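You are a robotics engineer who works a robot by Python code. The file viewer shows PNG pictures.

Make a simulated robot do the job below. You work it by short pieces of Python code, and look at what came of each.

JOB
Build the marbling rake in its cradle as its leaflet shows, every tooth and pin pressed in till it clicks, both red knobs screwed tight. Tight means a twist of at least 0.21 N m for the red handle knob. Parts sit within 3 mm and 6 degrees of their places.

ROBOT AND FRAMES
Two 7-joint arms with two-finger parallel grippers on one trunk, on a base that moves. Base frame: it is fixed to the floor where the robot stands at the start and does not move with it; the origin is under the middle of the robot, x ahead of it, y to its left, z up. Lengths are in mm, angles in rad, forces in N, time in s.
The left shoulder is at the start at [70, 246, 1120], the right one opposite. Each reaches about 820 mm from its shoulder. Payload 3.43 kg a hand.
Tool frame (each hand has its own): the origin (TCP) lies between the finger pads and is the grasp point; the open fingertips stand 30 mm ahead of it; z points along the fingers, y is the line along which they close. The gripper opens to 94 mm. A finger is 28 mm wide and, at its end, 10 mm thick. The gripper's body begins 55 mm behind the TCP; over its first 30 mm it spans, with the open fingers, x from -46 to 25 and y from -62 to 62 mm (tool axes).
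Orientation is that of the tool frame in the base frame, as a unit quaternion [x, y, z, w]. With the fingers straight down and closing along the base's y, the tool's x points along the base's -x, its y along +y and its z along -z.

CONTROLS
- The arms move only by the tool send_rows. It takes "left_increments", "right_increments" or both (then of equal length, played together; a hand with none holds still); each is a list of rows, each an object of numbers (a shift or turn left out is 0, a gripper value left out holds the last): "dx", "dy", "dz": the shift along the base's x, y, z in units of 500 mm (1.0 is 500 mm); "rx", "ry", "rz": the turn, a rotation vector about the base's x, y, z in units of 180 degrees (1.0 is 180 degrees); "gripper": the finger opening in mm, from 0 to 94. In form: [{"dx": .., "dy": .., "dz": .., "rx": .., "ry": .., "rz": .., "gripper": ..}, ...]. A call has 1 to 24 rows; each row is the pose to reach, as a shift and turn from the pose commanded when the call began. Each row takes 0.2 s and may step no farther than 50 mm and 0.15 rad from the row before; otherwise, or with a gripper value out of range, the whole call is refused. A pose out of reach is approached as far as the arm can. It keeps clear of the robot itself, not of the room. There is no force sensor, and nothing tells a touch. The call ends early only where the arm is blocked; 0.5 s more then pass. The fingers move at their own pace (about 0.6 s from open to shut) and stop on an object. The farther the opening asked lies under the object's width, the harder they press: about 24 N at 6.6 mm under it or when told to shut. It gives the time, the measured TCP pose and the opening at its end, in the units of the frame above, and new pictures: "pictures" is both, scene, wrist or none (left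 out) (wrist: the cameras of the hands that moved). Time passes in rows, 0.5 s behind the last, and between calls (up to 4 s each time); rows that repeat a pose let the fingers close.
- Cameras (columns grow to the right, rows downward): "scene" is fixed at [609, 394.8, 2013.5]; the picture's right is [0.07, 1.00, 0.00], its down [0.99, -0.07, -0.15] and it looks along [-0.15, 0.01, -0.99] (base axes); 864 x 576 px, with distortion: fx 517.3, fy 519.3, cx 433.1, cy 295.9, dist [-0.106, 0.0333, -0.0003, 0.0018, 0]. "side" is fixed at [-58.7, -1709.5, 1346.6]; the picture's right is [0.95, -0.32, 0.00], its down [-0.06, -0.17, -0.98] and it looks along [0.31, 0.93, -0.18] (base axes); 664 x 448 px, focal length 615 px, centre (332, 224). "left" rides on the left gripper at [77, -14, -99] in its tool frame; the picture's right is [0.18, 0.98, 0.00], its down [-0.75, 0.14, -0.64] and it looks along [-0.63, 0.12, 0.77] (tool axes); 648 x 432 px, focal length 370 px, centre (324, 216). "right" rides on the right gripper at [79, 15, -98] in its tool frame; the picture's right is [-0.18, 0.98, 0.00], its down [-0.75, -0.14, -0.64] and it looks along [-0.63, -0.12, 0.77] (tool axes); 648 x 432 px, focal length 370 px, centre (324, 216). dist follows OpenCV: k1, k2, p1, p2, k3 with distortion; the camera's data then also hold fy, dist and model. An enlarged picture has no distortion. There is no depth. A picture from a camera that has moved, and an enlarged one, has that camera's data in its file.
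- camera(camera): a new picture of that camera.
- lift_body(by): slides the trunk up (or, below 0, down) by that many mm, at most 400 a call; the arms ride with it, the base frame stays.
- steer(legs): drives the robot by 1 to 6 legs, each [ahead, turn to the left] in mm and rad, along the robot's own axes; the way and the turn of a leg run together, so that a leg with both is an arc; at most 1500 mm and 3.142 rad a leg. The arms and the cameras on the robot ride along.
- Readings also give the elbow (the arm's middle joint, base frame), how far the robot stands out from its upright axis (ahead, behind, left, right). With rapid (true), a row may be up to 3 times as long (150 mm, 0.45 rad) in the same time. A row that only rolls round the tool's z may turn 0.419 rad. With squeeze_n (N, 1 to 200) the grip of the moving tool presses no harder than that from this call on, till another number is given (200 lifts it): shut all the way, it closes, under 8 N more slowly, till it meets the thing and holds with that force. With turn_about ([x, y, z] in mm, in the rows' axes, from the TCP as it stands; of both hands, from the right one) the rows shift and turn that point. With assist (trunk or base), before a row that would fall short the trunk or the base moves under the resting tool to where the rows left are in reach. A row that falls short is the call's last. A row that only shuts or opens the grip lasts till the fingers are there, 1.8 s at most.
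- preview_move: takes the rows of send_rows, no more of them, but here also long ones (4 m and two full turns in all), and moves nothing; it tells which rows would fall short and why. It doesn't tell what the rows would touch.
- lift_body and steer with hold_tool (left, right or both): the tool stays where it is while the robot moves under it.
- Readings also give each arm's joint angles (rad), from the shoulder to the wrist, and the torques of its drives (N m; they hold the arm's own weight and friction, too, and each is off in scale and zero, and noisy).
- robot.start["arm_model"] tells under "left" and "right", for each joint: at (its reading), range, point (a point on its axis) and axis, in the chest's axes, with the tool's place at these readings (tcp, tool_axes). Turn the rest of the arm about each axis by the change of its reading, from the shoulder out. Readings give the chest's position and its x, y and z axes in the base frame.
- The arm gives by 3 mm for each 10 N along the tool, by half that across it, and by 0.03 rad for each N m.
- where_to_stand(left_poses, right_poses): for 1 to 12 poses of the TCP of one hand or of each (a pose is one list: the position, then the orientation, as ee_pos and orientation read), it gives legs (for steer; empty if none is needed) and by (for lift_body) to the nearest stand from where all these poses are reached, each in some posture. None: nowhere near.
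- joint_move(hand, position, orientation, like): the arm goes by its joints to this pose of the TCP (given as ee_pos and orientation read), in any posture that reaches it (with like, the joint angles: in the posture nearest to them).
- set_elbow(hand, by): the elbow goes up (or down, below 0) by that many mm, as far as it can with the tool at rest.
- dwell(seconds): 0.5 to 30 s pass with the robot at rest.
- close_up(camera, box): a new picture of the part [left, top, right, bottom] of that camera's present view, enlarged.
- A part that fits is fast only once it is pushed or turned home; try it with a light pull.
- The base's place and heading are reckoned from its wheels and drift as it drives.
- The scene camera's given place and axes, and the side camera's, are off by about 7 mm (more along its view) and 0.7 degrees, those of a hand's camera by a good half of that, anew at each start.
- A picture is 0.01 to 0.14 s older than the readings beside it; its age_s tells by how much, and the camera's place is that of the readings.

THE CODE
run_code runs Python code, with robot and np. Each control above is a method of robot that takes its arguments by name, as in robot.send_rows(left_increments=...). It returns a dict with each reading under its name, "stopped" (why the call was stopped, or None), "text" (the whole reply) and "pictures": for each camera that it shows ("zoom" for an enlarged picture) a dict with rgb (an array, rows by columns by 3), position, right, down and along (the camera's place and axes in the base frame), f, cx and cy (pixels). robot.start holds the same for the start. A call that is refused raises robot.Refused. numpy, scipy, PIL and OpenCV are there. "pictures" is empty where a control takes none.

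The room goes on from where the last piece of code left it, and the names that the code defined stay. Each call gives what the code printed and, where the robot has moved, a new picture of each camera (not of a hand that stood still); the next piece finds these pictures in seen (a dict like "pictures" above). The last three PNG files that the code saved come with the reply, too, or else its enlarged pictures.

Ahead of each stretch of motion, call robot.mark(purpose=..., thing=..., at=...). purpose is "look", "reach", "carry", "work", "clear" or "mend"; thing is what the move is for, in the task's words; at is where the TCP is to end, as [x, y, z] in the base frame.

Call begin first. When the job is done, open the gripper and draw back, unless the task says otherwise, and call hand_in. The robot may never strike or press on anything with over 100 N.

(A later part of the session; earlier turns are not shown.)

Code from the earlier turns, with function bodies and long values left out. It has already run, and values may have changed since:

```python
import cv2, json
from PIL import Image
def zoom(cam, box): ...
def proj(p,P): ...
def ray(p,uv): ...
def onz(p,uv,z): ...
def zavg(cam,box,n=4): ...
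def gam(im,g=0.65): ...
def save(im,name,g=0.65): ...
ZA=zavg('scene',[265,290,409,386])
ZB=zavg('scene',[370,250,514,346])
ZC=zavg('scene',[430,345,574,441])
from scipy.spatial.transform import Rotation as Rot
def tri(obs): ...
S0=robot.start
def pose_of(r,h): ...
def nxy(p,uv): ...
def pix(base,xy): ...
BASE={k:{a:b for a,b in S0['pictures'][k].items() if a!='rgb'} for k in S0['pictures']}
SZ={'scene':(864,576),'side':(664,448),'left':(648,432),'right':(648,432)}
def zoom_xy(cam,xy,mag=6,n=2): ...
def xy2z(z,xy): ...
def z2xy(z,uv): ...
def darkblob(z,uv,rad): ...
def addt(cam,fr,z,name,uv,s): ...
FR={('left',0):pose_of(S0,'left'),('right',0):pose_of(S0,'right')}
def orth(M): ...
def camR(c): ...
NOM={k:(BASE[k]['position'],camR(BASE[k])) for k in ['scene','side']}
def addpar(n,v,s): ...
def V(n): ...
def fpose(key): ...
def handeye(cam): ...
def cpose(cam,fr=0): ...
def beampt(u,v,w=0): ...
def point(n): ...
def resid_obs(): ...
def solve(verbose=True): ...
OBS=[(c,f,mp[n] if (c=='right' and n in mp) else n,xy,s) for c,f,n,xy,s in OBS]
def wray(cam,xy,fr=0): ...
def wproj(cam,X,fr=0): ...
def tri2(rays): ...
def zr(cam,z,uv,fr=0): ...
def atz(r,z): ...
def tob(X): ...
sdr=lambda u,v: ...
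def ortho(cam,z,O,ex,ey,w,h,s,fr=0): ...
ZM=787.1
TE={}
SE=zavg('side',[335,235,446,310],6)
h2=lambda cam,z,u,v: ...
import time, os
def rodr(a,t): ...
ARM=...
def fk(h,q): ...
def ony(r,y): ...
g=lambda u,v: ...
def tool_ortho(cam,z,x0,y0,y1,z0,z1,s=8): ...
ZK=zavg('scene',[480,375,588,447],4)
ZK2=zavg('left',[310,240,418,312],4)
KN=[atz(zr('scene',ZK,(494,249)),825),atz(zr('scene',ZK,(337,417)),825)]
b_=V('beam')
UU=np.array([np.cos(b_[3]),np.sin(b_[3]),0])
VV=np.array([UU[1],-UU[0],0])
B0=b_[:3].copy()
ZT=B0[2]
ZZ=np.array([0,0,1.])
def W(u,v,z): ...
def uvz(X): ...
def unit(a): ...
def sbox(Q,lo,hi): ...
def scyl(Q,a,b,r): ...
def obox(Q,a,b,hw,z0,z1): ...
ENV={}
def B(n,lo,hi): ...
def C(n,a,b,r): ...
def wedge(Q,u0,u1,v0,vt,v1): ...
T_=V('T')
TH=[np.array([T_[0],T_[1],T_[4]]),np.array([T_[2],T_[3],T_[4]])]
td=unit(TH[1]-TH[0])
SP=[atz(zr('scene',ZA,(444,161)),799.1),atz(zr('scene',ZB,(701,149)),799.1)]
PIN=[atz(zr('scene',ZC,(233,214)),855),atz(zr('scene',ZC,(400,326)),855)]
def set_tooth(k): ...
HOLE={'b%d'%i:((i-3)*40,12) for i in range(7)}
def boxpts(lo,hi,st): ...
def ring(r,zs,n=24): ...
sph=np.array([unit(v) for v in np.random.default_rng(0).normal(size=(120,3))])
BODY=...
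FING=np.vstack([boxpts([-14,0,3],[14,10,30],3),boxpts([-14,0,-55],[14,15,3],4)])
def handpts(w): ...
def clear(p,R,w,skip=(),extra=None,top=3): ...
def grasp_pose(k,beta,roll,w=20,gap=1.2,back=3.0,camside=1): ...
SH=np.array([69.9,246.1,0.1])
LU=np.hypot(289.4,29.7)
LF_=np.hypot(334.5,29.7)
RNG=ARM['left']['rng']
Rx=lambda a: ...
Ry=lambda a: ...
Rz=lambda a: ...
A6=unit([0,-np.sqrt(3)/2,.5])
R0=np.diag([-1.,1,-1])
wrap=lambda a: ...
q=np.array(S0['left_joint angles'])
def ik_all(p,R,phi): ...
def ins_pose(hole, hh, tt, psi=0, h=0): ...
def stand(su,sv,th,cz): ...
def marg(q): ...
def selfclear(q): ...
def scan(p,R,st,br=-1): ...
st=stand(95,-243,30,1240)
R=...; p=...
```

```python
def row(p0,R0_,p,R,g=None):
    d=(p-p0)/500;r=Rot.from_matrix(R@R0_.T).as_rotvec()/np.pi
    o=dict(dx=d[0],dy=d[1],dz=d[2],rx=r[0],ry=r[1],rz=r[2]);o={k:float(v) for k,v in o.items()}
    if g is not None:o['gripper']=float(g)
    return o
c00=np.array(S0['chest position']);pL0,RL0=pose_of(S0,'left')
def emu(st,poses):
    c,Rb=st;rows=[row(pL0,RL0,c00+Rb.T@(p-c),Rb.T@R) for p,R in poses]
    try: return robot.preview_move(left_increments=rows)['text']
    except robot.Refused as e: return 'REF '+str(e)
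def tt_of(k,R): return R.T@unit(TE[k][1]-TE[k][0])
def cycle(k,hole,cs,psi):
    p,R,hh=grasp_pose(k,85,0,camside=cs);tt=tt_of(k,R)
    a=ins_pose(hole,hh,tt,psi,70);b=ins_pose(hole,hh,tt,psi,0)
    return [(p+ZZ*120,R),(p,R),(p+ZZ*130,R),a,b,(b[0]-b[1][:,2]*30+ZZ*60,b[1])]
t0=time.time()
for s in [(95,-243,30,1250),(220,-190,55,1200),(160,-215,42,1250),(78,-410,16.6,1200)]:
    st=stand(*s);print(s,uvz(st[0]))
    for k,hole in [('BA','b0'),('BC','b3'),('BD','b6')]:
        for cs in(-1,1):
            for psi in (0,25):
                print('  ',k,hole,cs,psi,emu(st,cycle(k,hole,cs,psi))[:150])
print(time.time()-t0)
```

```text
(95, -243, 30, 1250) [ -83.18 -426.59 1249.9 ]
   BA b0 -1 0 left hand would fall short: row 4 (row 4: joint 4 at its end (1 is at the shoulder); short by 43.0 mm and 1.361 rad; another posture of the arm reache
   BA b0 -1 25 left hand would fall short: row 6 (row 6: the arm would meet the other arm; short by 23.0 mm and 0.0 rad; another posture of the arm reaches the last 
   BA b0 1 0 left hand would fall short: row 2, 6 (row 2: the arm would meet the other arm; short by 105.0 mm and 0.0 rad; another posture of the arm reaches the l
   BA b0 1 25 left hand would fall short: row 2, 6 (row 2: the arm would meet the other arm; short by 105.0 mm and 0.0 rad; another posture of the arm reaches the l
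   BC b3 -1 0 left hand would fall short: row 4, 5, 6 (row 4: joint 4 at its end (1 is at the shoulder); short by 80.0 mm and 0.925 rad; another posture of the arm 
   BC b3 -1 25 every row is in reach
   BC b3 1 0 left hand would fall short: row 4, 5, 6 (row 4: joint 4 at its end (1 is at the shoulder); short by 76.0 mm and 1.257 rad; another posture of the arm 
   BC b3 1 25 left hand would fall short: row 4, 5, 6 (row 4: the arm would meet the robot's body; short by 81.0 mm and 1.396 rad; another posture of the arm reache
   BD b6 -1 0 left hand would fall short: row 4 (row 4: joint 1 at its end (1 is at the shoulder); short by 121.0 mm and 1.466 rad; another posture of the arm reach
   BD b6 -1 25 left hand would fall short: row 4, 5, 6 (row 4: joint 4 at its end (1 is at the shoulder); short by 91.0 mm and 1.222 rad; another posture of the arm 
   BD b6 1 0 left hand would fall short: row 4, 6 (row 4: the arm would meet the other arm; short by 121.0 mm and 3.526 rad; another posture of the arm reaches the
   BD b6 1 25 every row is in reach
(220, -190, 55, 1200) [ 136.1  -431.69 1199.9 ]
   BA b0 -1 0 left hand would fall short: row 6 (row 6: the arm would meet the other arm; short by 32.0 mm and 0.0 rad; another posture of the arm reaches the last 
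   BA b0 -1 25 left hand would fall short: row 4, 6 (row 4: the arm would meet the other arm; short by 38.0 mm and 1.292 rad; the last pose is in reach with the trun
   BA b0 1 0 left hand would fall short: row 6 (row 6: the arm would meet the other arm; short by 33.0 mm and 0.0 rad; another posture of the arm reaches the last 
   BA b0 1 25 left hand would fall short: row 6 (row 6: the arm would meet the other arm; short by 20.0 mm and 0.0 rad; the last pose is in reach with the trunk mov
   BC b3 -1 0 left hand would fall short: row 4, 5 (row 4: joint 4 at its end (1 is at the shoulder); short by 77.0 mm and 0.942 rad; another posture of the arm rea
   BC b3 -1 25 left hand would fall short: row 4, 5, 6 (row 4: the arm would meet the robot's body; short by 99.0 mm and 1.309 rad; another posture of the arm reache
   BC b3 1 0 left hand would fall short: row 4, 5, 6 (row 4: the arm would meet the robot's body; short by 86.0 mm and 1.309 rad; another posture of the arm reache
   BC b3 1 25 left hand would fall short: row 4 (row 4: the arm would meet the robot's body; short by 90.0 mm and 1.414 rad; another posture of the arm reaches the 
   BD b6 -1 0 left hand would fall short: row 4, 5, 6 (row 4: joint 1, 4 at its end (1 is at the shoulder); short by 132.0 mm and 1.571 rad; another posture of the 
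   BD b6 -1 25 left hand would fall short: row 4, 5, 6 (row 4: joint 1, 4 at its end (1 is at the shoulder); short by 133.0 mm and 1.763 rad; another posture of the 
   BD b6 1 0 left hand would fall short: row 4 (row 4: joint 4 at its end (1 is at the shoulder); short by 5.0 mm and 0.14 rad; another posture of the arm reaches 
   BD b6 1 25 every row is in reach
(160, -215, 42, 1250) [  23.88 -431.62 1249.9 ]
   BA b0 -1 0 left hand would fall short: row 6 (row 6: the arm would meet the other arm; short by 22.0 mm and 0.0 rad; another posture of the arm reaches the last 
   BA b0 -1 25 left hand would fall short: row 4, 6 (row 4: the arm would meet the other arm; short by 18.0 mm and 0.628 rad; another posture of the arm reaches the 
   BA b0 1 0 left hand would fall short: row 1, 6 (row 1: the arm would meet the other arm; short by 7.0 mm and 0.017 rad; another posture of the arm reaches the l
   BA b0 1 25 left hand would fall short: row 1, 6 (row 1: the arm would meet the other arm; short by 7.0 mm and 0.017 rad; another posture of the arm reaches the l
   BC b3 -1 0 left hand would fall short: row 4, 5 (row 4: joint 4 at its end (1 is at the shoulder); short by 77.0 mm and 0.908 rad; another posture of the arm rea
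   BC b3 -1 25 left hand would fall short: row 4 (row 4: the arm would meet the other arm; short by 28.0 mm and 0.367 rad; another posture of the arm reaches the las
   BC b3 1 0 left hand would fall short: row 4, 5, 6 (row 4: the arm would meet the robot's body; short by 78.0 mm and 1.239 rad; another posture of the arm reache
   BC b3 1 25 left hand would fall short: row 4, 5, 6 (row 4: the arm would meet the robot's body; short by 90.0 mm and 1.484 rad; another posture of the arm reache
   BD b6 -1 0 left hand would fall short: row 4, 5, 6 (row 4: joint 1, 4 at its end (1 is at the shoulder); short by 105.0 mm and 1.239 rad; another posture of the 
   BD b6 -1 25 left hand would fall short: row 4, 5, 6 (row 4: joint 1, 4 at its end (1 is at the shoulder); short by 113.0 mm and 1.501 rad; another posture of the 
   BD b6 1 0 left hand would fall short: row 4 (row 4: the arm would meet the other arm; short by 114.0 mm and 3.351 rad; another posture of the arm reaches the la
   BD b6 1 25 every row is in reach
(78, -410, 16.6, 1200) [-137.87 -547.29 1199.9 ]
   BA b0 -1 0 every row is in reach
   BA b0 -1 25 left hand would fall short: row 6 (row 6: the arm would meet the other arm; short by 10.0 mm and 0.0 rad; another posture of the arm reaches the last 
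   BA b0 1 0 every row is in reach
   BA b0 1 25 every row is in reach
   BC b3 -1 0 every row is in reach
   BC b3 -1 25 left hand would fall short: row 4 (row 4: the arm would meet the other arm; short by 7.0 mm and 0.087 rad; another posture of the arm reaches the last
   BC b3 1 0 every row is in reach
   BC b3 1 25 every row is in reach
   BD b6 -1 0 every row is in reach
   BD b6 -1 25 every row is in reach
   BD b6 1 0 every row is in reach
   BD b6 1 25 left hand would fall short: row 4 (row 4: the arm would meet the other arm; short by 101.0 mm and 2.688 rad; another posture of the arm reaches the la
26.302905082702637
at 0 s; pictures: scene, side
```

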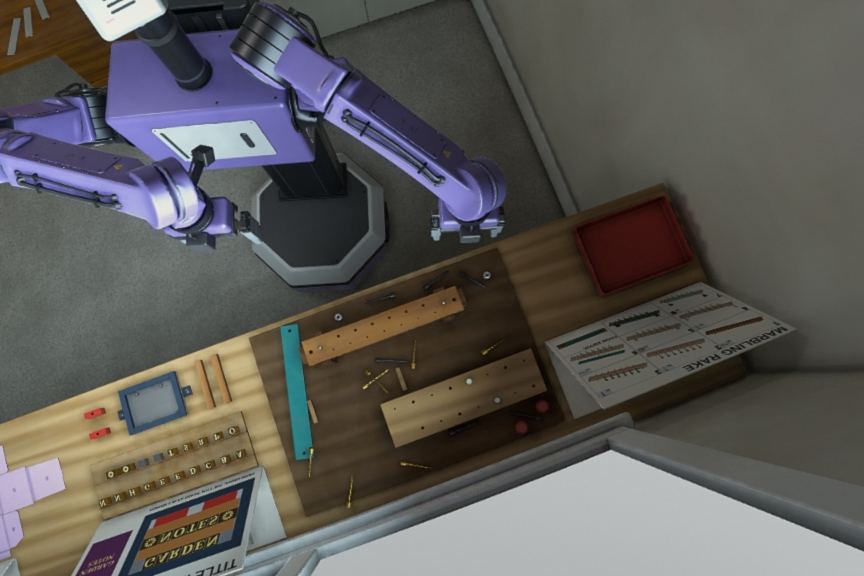

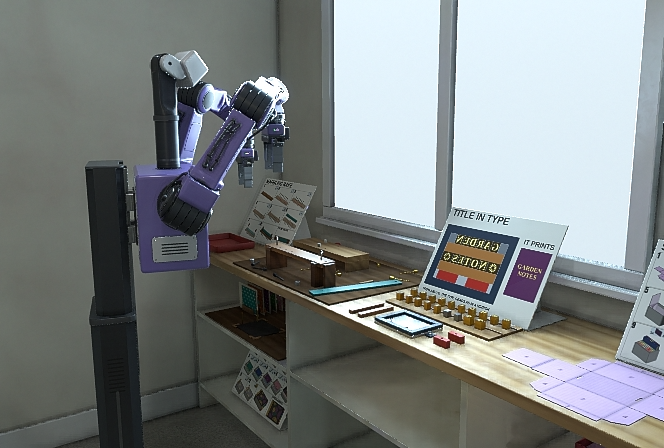

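```python
from scipy.spatial.transform import Slerp
def rv(Ra,Rb): return Rot.from_matrix(Rb@Ra.T).as_rotvec()
def ori_path(Ra,Rb,longway=False):
    # tilt along the great circle of z, twist about z in proportion
    za,zb=Ra[:,2],Rb[:,2];ax=np.cross(za,zb);s=np.linalg.norm(ax);an=np.arctan2(s,za@zb);ax=ax/s if s>1e-9 else Ra[:,0]
    M=(rodr(ax,an)@Ra).T@Rb;tw=np.arctan2(M[1,0],M[0,0])
    if longway: tw-=2*np.pi*np.sign(tw)
    return (lambda f,g=None:rodr(ax,an*f)@Ra@Rz(tw*(f if g is None else g))),an,tw
def smooth(keys,n=3):
    K=np.array(keys,float)
    for _ in range(n):
        Q=[K[0]]
        for i in range(len(K)-1):
            if i>0: Q.append(.75*K[i]+.25*K[i+1])
            if i<len(K)-2: Q.append(.25*K[i]+.75*K[i+1])
        Q.append(K[-1]);K=np.array(Q)
    return K
def make_path(keys,Ra,Rb,longway=False,step=42,astep=.14,ease=(.5,.35)):
    # keys: (position, tilt fraction, twist fraction, opening)
    of,an,tw=ori_path(Ra,Rb,longway);K=smooth([list(k[0])+list(k[1:]) for k in keys])
    D=[K[0]]
    for a,b in zip(K[:-1],K[1:]):
        n=int(max(np.linalg.norm(b[:3]-a[:3])/2,abs(b[3]-a[3])*an/.01,abs((b[4]-a[4])*tw)/.01,1))+1
        D+=[a+(b-a)*j/n for j in range(1,n+1)]
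    D=np.array(D);dd=np.diff(D,axis=0);c=np.maximum(np.linalg.norm(dd[:,:3],axis=1)/step,np.hypot(dd[:,3]*an,dd[:,4]*tw)/astep)+1e-9
    S=np.concatenate([[0],np.cumsum(c)]);n=1
    while True:
        w=np.ones(n)
        if n>=3: w[0]=ease[0];w[-1]=ease[1];w[-2]=min(1,ease[1]*2.1)
        if w.sum()>=S[-1]: break
        n+=1
    s=np.cumsum(w)/w.sum()*S[-1];E=np.array([np.interp(s,S,D[:,j]) for j in range(6)]).T
    return [(e[:3],of(e[3],e[4]),e[5]) for e in E]
def toothpts(hh,tt,r=3):
    a=unit(np.cross(tt,[0,1,0]));b=np.cross(tt,a)
    return np.array([hh+tt*s+rr*(np.cos(x)*a+np.sin(x)*b) for s,rr in [(-6,6),(6,6),(15,r),(25,r),(35,r),(45,r),(53,r),(61,r),(68,.5)] for x in np.arange(6)*np.pi/3])
def path_clear(start,path,skip=(),extra=None):
    out=[];prev=start
    for p,R,w in path:
        best=(1e9,'')
        for f in(.5,1):
            c=clear(prev[0]+(p-prev[0])*f,Rot.from_rotvec(rv(prev[1],R)*f).as_matrix()@prev[1],w,skip,extra,1)[0];best=min(best,c)
        out.append(best);prev=(p,R)
    return out
def sim_ik(q,path,st):
    c,Rb=st;q=np.array(q,float);Q=[];mid=RNG.mean(1);half=(RNG[:,1]-RNG[:,0])/2
    for p,R,*_ in path:
        pc=Rb.T@(p-c);Rc=Rb.T@R
        for it in range(12):
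            pp,RR,P,A=fk('left',q);J=np.vstack([np.cross(A,pp-P).T/300,A.T]);e=np.concatenate([(pc-pp)/300,rv(RR,Rc)])
            Ji=J.T@np.linalg.inv(J@J.T+1e-4*np.eye(6));x=(q-mid)/half;dq=Ji@e
            if it<6: dq+=(np.eye(7)-Ji@J)@(-0.1*x**9)
            q=np.clip(q+dq*min(1,.3/max(np.abs(dq).max(),1e-9)),RNG[:,0],RNG[:,1])
        Q.append((q.copy(),np.linalg.norm(e)*300,uvz(c+Rb@P[3])))
    return Q
ST1=(c00+[0,0,80],np.eye(3))
for k in ['BA','BB','BC','BD']:
  for cs in(-1,1):
    print(k,cs,[(be,ro,clear(*grasp_pose(k,be,ro,19,camside=cs)[:2],19,skip=(k,'mat','table'),top=2)) for be,ro in {'BA':[(90,0),(90,3),(92,4)],'BB':[(85,0)],'BC':[(85,0),(85,3),(85,-3)],'BD':[(85,-3),(85,-5)]}[k]])
for cs in(-1,1):
  for be in(85,90,93):
    tt=np.array([-np.sin(np.radians(be))*cs,0,np.cos(np.radians(be))]);hh=np.array([-11.*cs,0,25])
    print(cs,be,[(h,clear(*ins_pose(h,hh,tt,0,0),20,top=2)) for h in('b3','b6','k3')])
```

```text
BA -1 [(90, 0, [(1.6, 'beam'), (8.8, 'KD')]), (90, 3, [(4.3, 'beam'), (8.8, 'KD')]), (92, 4, [(6.3, 'beam'), (8.7, 'KD')])]
BA 1 [(90, 0, [(1.1, 'stud-1'), (1.6, 'beam')]), (90, 3, [(2.5, 'stud-1'), (4.7, 'beam')]), (92, 4, [(-0.6, 'stud-1'), (6.8, 'beam')])]
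BB -1 [(85, 0, [(16.4, 'BA'), (32.0, 'rack')])]
BB 1 [(85, 0, [(16.4, 'BA'), (32.0, 'rack')])]
BC -1 [(85, 0, [(2.2, 'rest1'), (3.1, 'KD')]), (85, 3, [(2.0, 'rest1'), (2.8, 'KD')]), (85, -3, [(2.1, 'rest1'), (3.1, 'KD')])]
BC 1 [(85, 0, [(2.2, 'rest1'), (3.1, 'KD')]), (85, 3, [(2.0, 'rest1'), (2.8, 'KD')]), (85, -3, [(2.1, 'rest1'), (3.1, 'KD')])]
BD -1 [(85, -3, [(0.7, 'rack'), (29.9, 'pin0')]), (85, -5, [(1.8, 'rack'), (32.4, 'pin0')])]
BD 1 [(85, -3, [(0.7, 'rack'), (34.7, 'pin0')]), (85, -5, [(1.8, 'rack'), (36.0, 'pin0')])]
-1 85 [('b3', [(2.6, 'beam'), (14.3, 'table')]), ('b6', [(0.0, 'stud1'), (2.6, 'beam')]), ('k3', [(2.6, 'beam'), (30.9, 'table')])]
-1 90 [('b3', [(1.4, 'table'), (3.0, 'beam')]), ('b6', [(0.2, 'stud1'), (1.4, 'table')]), ('k3', [(3.0, 'beam'), (19.2, 'table')])]
-1 93 [('b3', [(-4.8, 'table'), (1.0, 'beam')]), ('b6', [(-4.8, 'table'), (0.1, 'stud1')]), ('k3', [(2.2, 'beam'), (12.6, 'table')])]
1 85 [('b3', [(2.6, 'beam'), (53.8, 'KA')]), ('b6', [(0.0, 'stud1'), (2.6, 'beam')]), ('k3', [(2.6, 'beam'), (56.4, 'KA')])]
1 90 [('b3', [(3.0, 'beam'), (46.8, 'KA')]), ('b6', [(0.2, 'stud1'), (3.0, 'beam')]), ('k3', [(3.0, 'beam'), (48.6, 'KA')])]
1 93 [('b3', [(1.0, 'beam'), (42.5, 'KA')]), ('b6', [(0.1, 'stud1'), (1.0, 'beam')]), ('k3', [(2.2, 'beam'), (43.9, 'KA')])]
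at 0 s; pictures: none, as the robot has not moved
```

```python
LOG=[]
def rd(r,h='left'):
    return pose_of(r,h)
def show(r,h='left'):
    p,R=rd(r,h);c=CMD[h]
    print('t',r['t'],'stop',r['stopped'],'| uvz',uvz(p),'read-cmd',p-c[0],(rv(c[1],R)*1000).round(0),'w',r[h+'_gripper_width'],'\n  q',r[h+'_joint angles'],'tau',r[h+'_joint torques'],'elbow',uvz(r[h+'_elbow']).round(0),'chest',r['chest position'])
CMD={'left':[np.array([343.2,469.3,1116.6]),np.diag([-1.,1,-1])],'right':[np.array([352.9,64.0,1206.5]),np.diag([-1.,1,-1])]}
robot.mark(purpose='reach',thing='brass tooth',at=[float(x) for x in grasp_pose('BC',85,0,19,camside=-1)[0]])
LAST=robot.lift_body(by=80)
for h in CMD: CMD[h][0]=CMD[h][0]+[0,0,80]
print(LAST['text']);show(LAST);show(LAST,'right')
def rows_of(path,h='left'): return [row(CMD[h][0],CMD[h][1],p,R,w) for p,R,w in path]
def cur_stand():
    return np.array(LAST['chest position']),np.array(LAST['chest axes']).T
G=grasp_pose('BC',85,0,19,camside=-1);p,R,hh=G
p0,Ra=CMD['left']
path=make_path([(p0,0,0,94),(p+ZZ*150,1,1,19),(p+ZZ*18,1,1,19)],Ra,R)
print(len(path),path_clear((p0,Ra),path,skip=('BC',)))
pr0=CMD['right'][0];pr1=np.array([330,-300,1230.]);n=len(path)
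ss=[(1-np.cos(np.pi*(i+1)/n))/2*.5+.5*(i+1)/n for i in range(n)]
rpath=[(pr0+(pr1-pr0)*s,CMD['right'][1],None) for s in ss]
print(robot.preview_move(left_increments=rows_of(path),right_increments=rows_of(rpath,'right'))['text'])
for q in sim_ik(LAST['left_joint angles'],path,cur_stand())[::3]: print(q)
```

```text
t: 1.7
left_ee_pos: [342.9, 469.2, 1195.6]
left_orientation: [0.002, 1.0, 0.0, 0.0]
left_gripper_width: 94.0
left_joint angles: [2.911, -0.216, -0.881, 1.958, 0.75, -1.445, -0.564]
left_joint torques: [10.48, -5.1, -2.76, -5.09, -0.01, -0.14, 0.08]
left_elbow: [151.9, 206.8, 1473.2]
right_ee_pos: [353.3, 64.8, 1286.6]
right_orientation: [0.0, 1.0, 0.0, 0.0]
right_gripper_width: 94.0
right_joint angles: [2.573, 0.105, 1.321, 1.475, 1.927, 1.955, -2.527]
right_joint torques: [13.97, 3.9, 4.62, -6.07, 0.11, 0.09, 0.16]
right_elbow: [231.6, -248.0, 1439.0]
trunk travel left (down, up): [-780.0, 60.0]
robot x, y, heading: [-1.5, 1.1, -0.003]
stands out: [412.0, 272.0, 532.0, 313.0]
chest position: [-0.7, -0.4, 1199.5]
chest axes: [[1.0, 0.0, -0.0003], [0.0, 1.0, -0.0002], [0.0003, 0.0002, 1.0]]
t 1.7 stop None | uvz [ 213.6   -84.76 1195.6 ] read-cmd [-0.3 -0.1 -1. ] [ 0.  0. -4.] w 94.0 
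  q [2.911, -0.216, -0.881, 1.958, 0.75, -1.445, -0.564] tau [10.48, -5.1, -2.76, -5.09, -0.01, -0.14, 0.08] elbow [  17. -343. 1473.] chest [-0.7, -0.4, 1199.5]
t 1.7 stop None | uvz [-176.91 -190.35 1286.6 ] read-cmd [0.4 0.8 0.1] [0. 0. 0.] w 94.0 
  q [2.573, 0.105, 1.321, 1.475, 1.927, 1.955, -2.527] tau [13.97, 3.9, 4.62, -6.07, 0.11, 0.09, 0.16] elbow [-442. -396. 1439.] chest [-0.7, -0.4, 1199.5]
13 [(259.7, 'stud1'), (228.4, 'stud1'), (199.7, 'stud1'), (172.5, 'stud1'), (144.7, 'stud1'), (123.2, 'stud1'), (111.1, 'stud1'), (96.3, 'beam'), (75.6, 'beam'), (56.1, 'rack'), (27.0, 'rack'), (23.7, 'rest1'), (9.6, 'rest1')]
right hand would fall short: row 11, 12, 13 (row 11: joint 1, 7 at its end (1 is at the shoulder); short by 8.0 mm and 0.0 rad; another posture of the arm reaches the last pose; with assist the robot looks for a place from which the rows are in reach)
(array([ 2.84, -0.24, -0.88,  1.95,  0.82, -1.43, -0.6 ]), np.float64(7.600723487602284e-14), array([   2.87, -325.83, 1467.61]))
(array([ 2.63, -0.22, -0.68,  1.86,  0.89, -1.24, -0.57]), np.float64(9.315060708452509e-14), array([  -9.91, -269.54, 1438.38]))
(array([ 2.38, -0.15, -0.51,  1.63,  0.86, -1.1 , -0.47]), np.float64(9.475749949346031e-14), array([ -11.44, -209.68, 1389.97]))
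(array([ 2.05, -0.09, -0.41,  1.31,  0.8 , -1.01, -0.38]), np.float64(1.3516420175588985e-13), array([ -12.04, -156.96, 1309.82]))
(array([ 1.84, -0.04, -0.37,  1.16,  0.77, -0.9 , -0.39]), np.float64(9.724836002431336e-14), array([  -4.23, -135.99, 1248.62]))
at 2 s; pictures: scene, right, left, side
```

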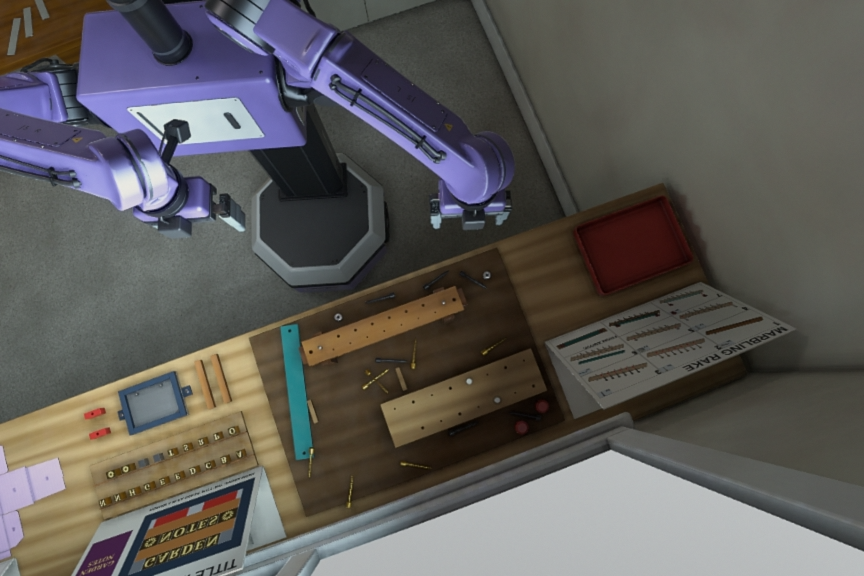

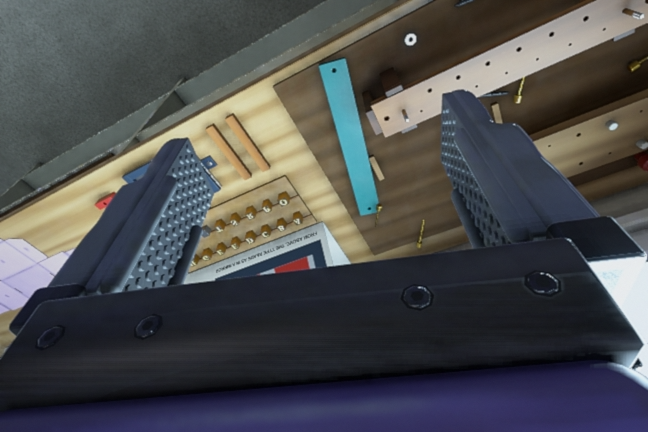

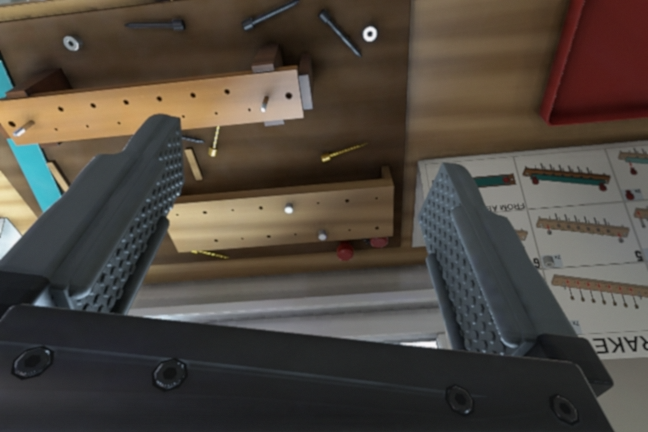

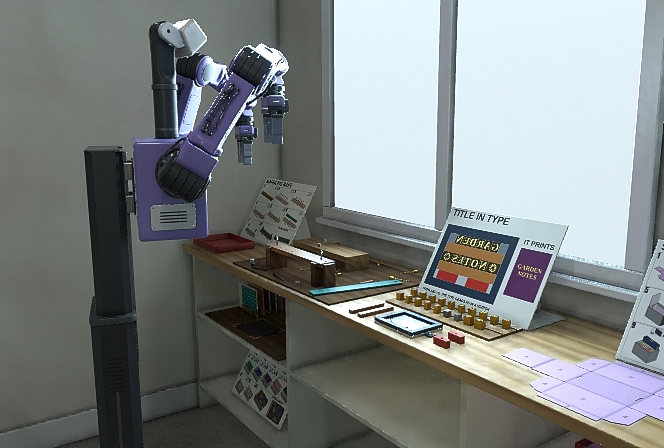

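```python
NFR={'left':0,'right':0}
HN=['P0','P1']+['b%d'%i for i in range(7)]+['k%d'%i for i in range(6)]+['ra%d'%i for i in(0,1,2,3,5,6,7)]+['rb%d'%i for i in(0,1,2,3,5,6)]+['T0','T1']
def hdia(n): return 8.5 if n[0]=='P' else 7 if n[0]=='T' else 6.7 if n[0]=='k' else 3.9 if n[0]=='b' else (4.2 if (int(n[-1])%2==0)==(n[1]=='a') and n!='ra6' or n in('ra5','ra7') else 7)
def newframe(h='left',r=None):
    NFR[h]+=1;FR[(h,NFR[h])]=pose_of(r or LAST,h);return NFR[h]
def find_holes(cam,fr,names=HN,tol=3.0,add=True):
    got=[]
    for n in names:
        X=point(n);p,R=cpose(cam,fr);d=R.T@(X-p)
        if d[2]<30: continue
        xy=d[:2]/d[2];u=pix(BASE[cam],xy);Wd,Hd=SZ[cam]
        if not(8<u[0]<Wd-8 and 8<u[1]<Hd-8): continue
        cosv=abs(unit(X-p)[2]);mag=6 if d[2]>170 else 4
        z=zoom_xy(cam,xy,mag,1);sc=z['f']/d[2];uv=xy2z(z,xy)
        b=darkblob(z,uv,(hdia(n)*.75+tol)*sc)
        if b is None: continue
        exp=hdia(n)*sc*np.sqrt(cosv*np.linalg.norm(d)/d[2])
        if abs(b[1]/exp-1)>.17 or np.linalg.norm(b[0]-uv)>tol*sc: continue
        got.append((cam,fr,n,z2xy(z,b[0]),max(.8/z['f'],.08/d[2])))
    if add: OBS.extend(got)
    return got
for h in('left','right'):
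    fr=newframe(h);g=find_holes(h,fr);print(h,[o[2] for o in g])
solve()
for pr1,yaw in [((330,-300,1250),-.7),((380,-300,1250),-.5),((330,-300,1280),-.9)]:
    rpath=[(pr0+(np.array(pr1)-pr0)*s+np.array([50,0,0])*4*s*(1-s)*.6,Rz(yaw*s)@CMD['right'][1],None) for s in ss]
    print(robot.preview_move(left_increments=rows_of(path),right_increments=rows_of(rpath,'right'))['text'])
```

```text
left ['P0', 'P1', 'b0', 'b1', 'b2', 'b4', 'b5', 'b6', 'k0', 'k1', 'k2', 'k3', 'k4', 'k5', 'ra0', 'ra1', 'ra2', 'ra3', 'ra5', 'ra6', 'ra7', 'rb0', 'rb1', 'rb2', 'rb3', 'rb5', 'rb6']
right ['P0', 'b0', 'b2', 'b3', 'b4', 'b5', 'b6', 'k0', 'k1', 'k2', 'k3', 'k4', 'k5', 'ra2', 'ra3', 'ra5', 'rb2', 'rb3', 'T0', 'T1']
scene [-3.4227  3.3484 -3.2704  0.0056 -0.0057 -0.0115] +- [1.631 0.941 0.717 0.002 0.001 0.001]
side [ 0.6903  2.6841 -2.877   0.0004  0.0013  0.0058] +- [2.298 2.205 1.831 0.001 0.001 0.001]
left [ 0.3819  4.1429  9.7065  0.0012  0.0034 -0.0011] +- [0.259 0.093 0.524 0.001 0.001 0.001]
right [-8.6508  0.9917 -0.6066  0.0059  0.0009 -0.0064] +- [0.254 0.11  0.529 0.001 0.001 0.001]
beam [485.0007 289.0159 871.0655   1.8609] +- [0.552 0.423 0.624 0.001]
lay [ 39.9986  12.0004  12.0011 168.9908] +- [0.009 0.025 0.025 0.063]
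rack [653.1227 460.1729 842.97     1.8608  44.0008  30.0076] +- [0.607 0.517 0.71  0.001 0.009 0.025]
T [475.4732  59.1269 760.2661  84.5932 794.9883] +- [0.651 0.465 0.797 0.62  0.739]
tool [ 13.7663  47.5957  29.9424  24.4771  21.5391  39.2476 -63.8328] +- [0.097 0.166 0.298 0.227 0.092 0.163 0.475]
rb [-0.0005] +- [0.001]
('d', 'left', 0) [-0.6766  0.4659  0.2954 -0.     -0.0002 -0.    ] +- [0.426 0.39  0.409 0.001 0.001 0.001]
('d', 'right', 0) [ 0.3804  0.0398 -0.306   0.001   0.0007 -0.0015] +- [0.432 0.399 0.422 0.001 0.001 0.001]
('d', 'left', 1) [ 0.3209  0.0185  0.4116 -0.0003  0.0005  0.0015] +- [0.437 0.409 0.425 0.001 0.001 0.001]
('d', 'right', 1) [ 0.0021 -0.5865 -0.3637  0.0004 -0.0001 -0.0016] +- [0.462 0.428 0.447 0.001 0.001 0.001]
rms 0.2767696957776393
every row is in reach
every row is in reach
every row is in reach
at 2 s; pictures: scene, side, 427_zoom.png, 428_zoom.png, 429_zoom.png
```

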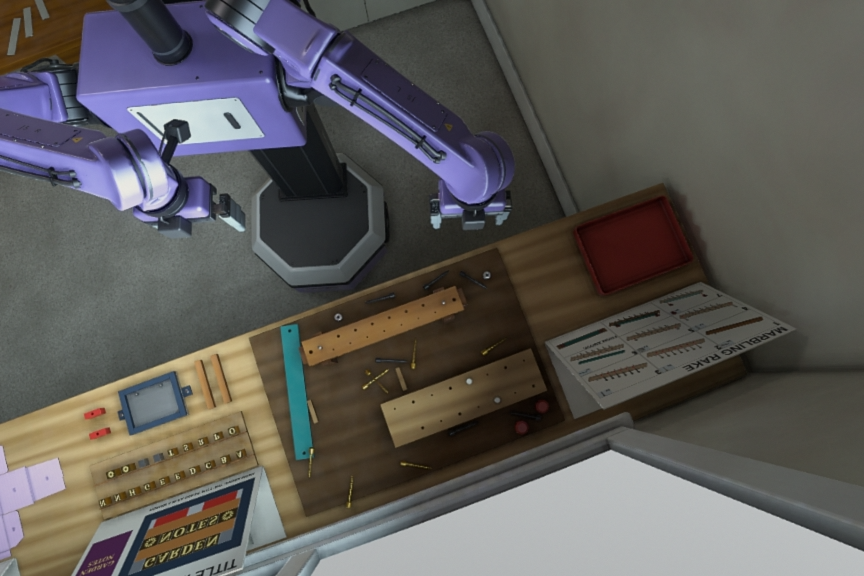

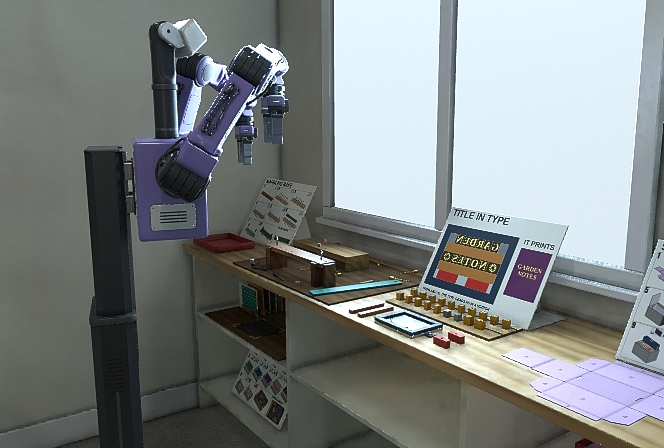

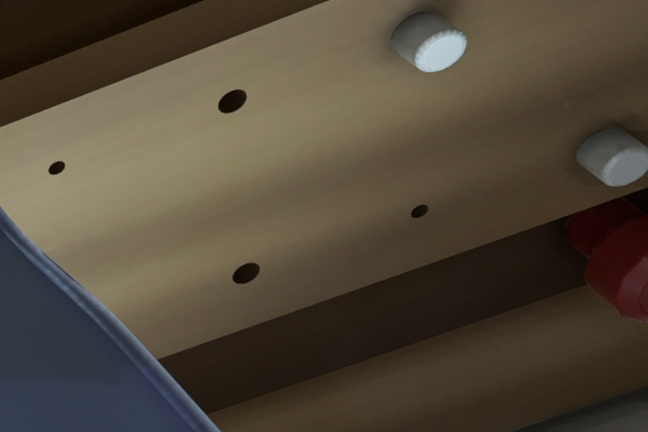

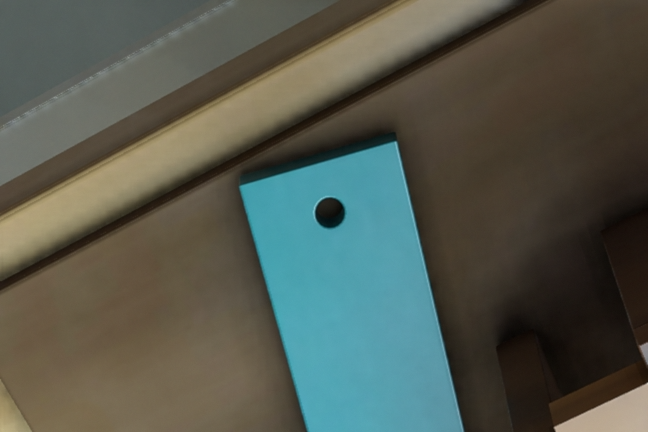

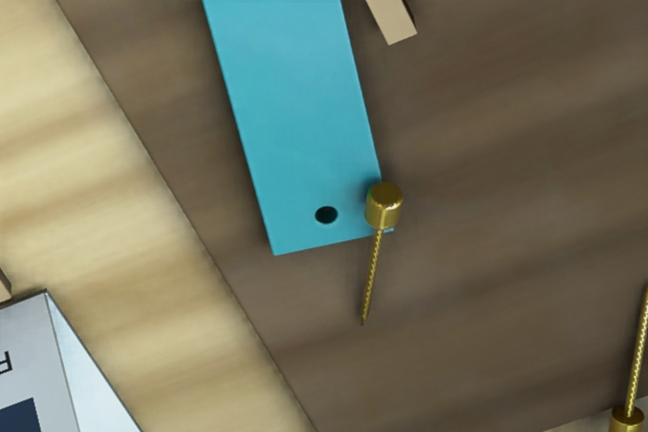

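```python
TREL={k:[uvz(a)-[0,0,ZT] for a in TE[k]] for k in TE}
REL={n:[uvz(a)-[0,0,ZT] for a in L] for n,L in dict(SP=SP,PIN=PIN,KN=KN,TH=TH).items()}
def refresh():
    global UU,VV,B0,ZT,ZM,SP,PIN,KN,TH
    b_=V('beam');UU=np.array([np.cos(b_[3]),np.sin(b_[3]),0]);VV=np.array([UU[1],-UU[0],0]);B0=b_[:3].copy();ZT=B0[2];ZM=ZT-84
    f=lambda q:W(q[0],q[1],q[2]+ZT)
    for k in TREL: TE[k]=[f(q) for q in TREL[k]]
    SP,PIN,KN,TH=[[f(q) for q in REL[n]] for n in('SP','PIN','KN','TH')]
refresh()
def go(path,rpath=None,**kw):
    global LAST
    for i in range(0,len(path),24):
        pa=path[i:i+24];a=dict(left_increments=rows_of(pa))
        if rpath: a['right_increments']=rows_of(rpath[i:i+24],'right')
        LAST=robot.send_rows(**a,**kw)
        CMD['left']=[pa[-1][0].copy(),pa[-1][1].copy()]
        if rpath: CMD['right']=[rpath[i:i+24][-1][0].copy(),rpath[i:i+24][-1][1].copy()]
        p,R=rd(LAST);LOG.append(LAST)
        if LAST['stopped'] or np.linalg.norm(p-CMD['left'][0])>12:
            print('!!!',LAST['text']);raise RuntimeError('move fell short')
    show(LAST);return LAST
fl=lambda p:[round(float(x),1) for x in p]
G=grasp_pose('BC',85,0,19,camside=-1);p,R,hh=G
path=make_path([(p0,0,0,94),(p+ZZ*150,1,1,19),(p+ZZ*18,1,1,19)],Ra,R);assert len(path)==len(ss)
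pr1=np.array([330,-300,1250.]);rpath=[(pr0+(pr1-pr0)*s+np.array([30,0,0])*4*s*(1-s),Rz(-.7*s)@CMD['right'][1],None) for s in ss]
robot.mark(purpose='reach',thing='brass tooth',at=fl(p))
go(path,rpath);show(LAST,'right')
fr=newframe();g=find_holes('left',fr);print([o[2] for o in g])
def tooth_lines(H,t,rs):
    a=unit(np.cross(t,[.3,.2,.9]));b=np.cross(t,a);an=np.linspace(0,2*np.pi,25)
    return [np.array([H+t*s+r*(np.cos(x)*a+np.sin(x)*b) for x in an]) for s,r in[(-6,6),(6,6),(6,rs),(61,rs),(68,.3)]]
def draw(im,z,cam,fr,lines,col=(255,0,0),k=1):
    for L in lines:
        xy=wproj(cam,L,fr);uv=(np.stack([z['cx']+z['f']*xy[:,0],z['cy']+z['f']*xy[:,1]],-1)+.5)*k-.5
        if len(uv)==1: cv2.circle(im,tuple(int(x) for x in np.round(uv[0]*16)),24,col,1,cv2.LINE_AA,4)
        else: cv2.polylines(im,[np.round(uv*16).astype(np.int32)],False,col,1,cv2.LINE_AA,4)
    return im
H,Tp=TE['BC'];t=unit(Tp-H)
z=zoom_xy('left',wproj('left',H+20*t,fr),2.5,2);ZW=z
im=draw(gam(z['rgb'],.7),z,'left',fr,tooth_lines(H,t,1.5));Image.fromarray(im).resize((1296,864),Image.BICUBIC).save('a.png')
```

```text
t 5.0 stop None | uvz [ 27.25 114.9  839.4 ] read-cmd [1.25 1.93 3.07] [-3. -3.  0.] w 18.7 
  q [1.827, -0.079, -0.435, 1.169, 0.885, -0.929, -0.436] tau [22.76, -0.59, -3.04, -3.14, 0.02, 0.03, 0.03] elbow [ -12. -138. 1247.] chest [-0.3, 0.5, 1199.3]
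t 5.0 stop None | uvz [-518.91 -316.68 1249.2 ] read-cmd [ 0.   1.2 -0.8] [-1. -2. -0.] w 94.0 
  q [2.81, 1.288, 1.04, 2.126, 1.159, 2.581, -2.613] tau [9.8, -5.06, 5.57, -3.71, 0.03, 0.03, 0.11] elbow [-669. -579. 1294.] chest [-0.3, 0.5, 1199.3]
['ra3', 'rb3']
at 5 s; pictures: scene, right, left, side, a.png
```

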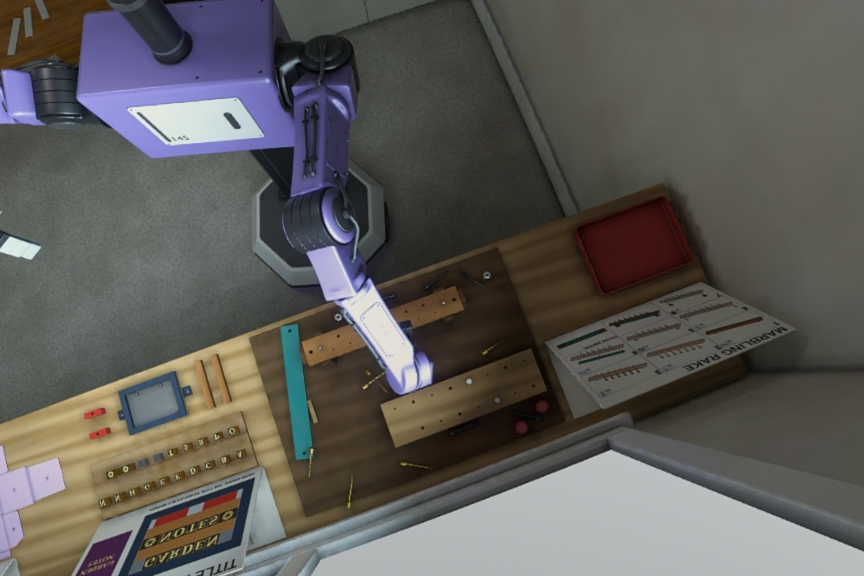

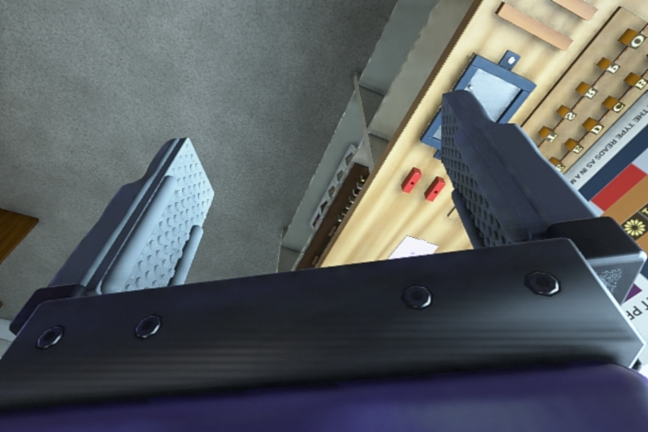

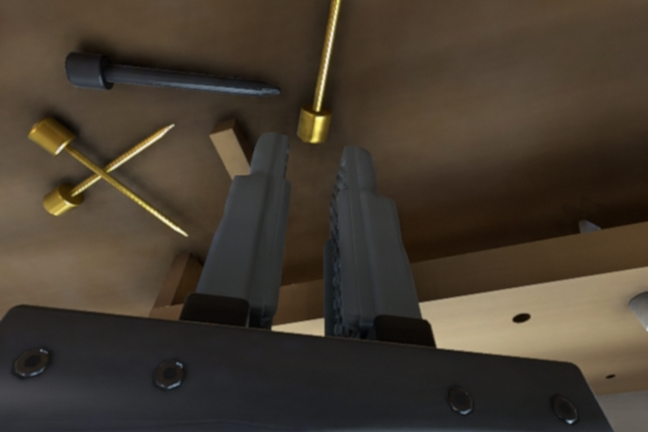

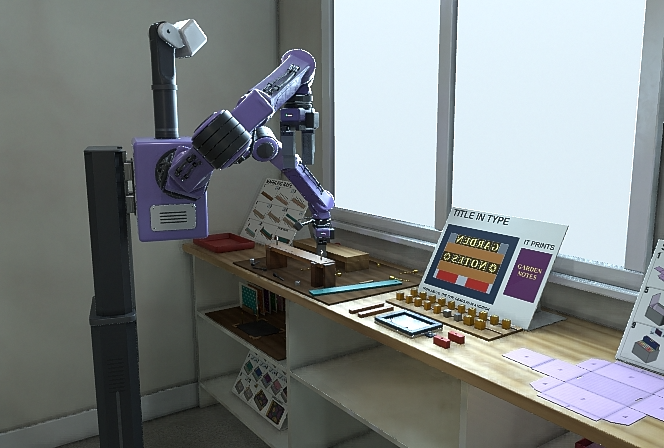

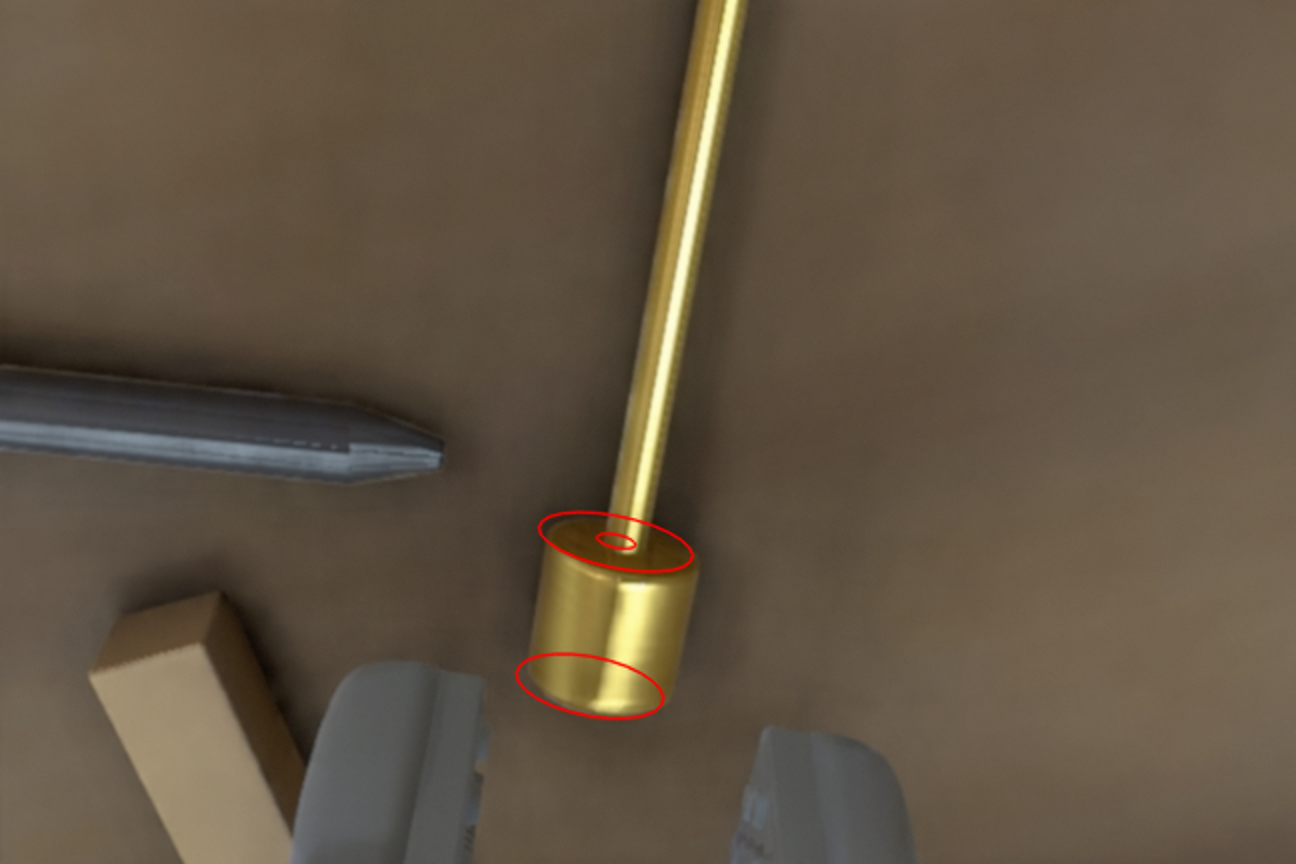

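```python
def campose_tool(z,h='left'):
    Rc=camR(z);R=Rc@NOM[h][1].T;return z['position']-R@NOM[h][0],R
for z in [ZW,seen['left'],zoom('left',[0,0,648,432])]:
    p_,R_=campose_tool(z);print(p_-CMD['left'][0],(rv(CMD['left'][1],R_)*1000).round(1),z['age_s'])
r=robot.camera(camera='left');print(r.keys(),r['text'])
z=zoom_xy('left',wproj('left',H+20*t,fr),2.5,2)
im=draw(gam(z['rgb'],.7),z,'left',fr,tooth_lines(H,t,1.5));Image.fromarray(im).save('a.png')
s=zoom_xy('side',wproj('side',H+ZZ*60),6,3);save(s['rgb'],'b.png')
```

```text
[ 0.07 -0.39  3.39] [-0.8 -2.4 -1. ] 0.114
[ 0.07 -0.39  3.39] [-0.8 -2.4 -1. ] 0.114
[ 0.07 -0.39  3.39] [-0.8 -2.4 -1. ] 0.114
dict_keys(['stopped', 'text', 'taken', 'pictures']) taken
at 5 s; pictures: a.png, b.png
```

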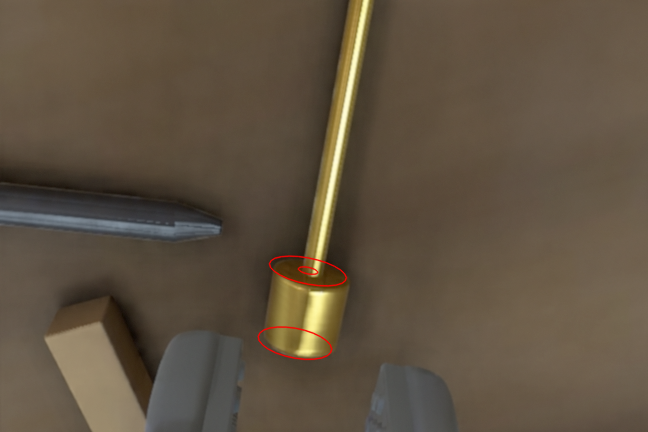

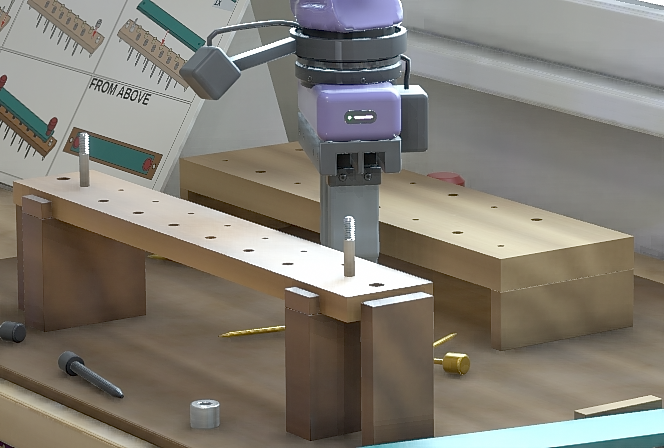

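```python
LAST=robot.dwell(seconds=1.0);show(LAST)
z=zoom_xy('left',wproj('left',H+20*t,fr),2.5,2)
p_,R_=campose_tool(z);print(p_-CMD['left'][0],(rv(CMD['left'][1],R_)*1000).round(1),z['age_s'])
im=draw(gam(z['rgb'],.7),z,'left',fr,tooth_lines(H,t,1.5));Image.fromarray(im).save('a.png')
```

```text
t 6.0 stop None | uvz [ 27.28 114.8  839.6 ] read-cmd [1.15 1.93 3.27] [-1. -3.  0.] w 18.7 
  q [1.829, -0.079, -0.435, 1.169, 0.885, -0.929, -0.436] tau [22.47, -1.34, -3.12, -3.37, -0.02, -0.06, 0.06] elbow [ -12. -138. 1247.] chest [-0.3, 0.3, 1199.3]
[-0.01 -0.46  3.6 ] [-0.6 -2.6 -1. ] 0.118
at 6 s; pictures: scene, side, a.png
```

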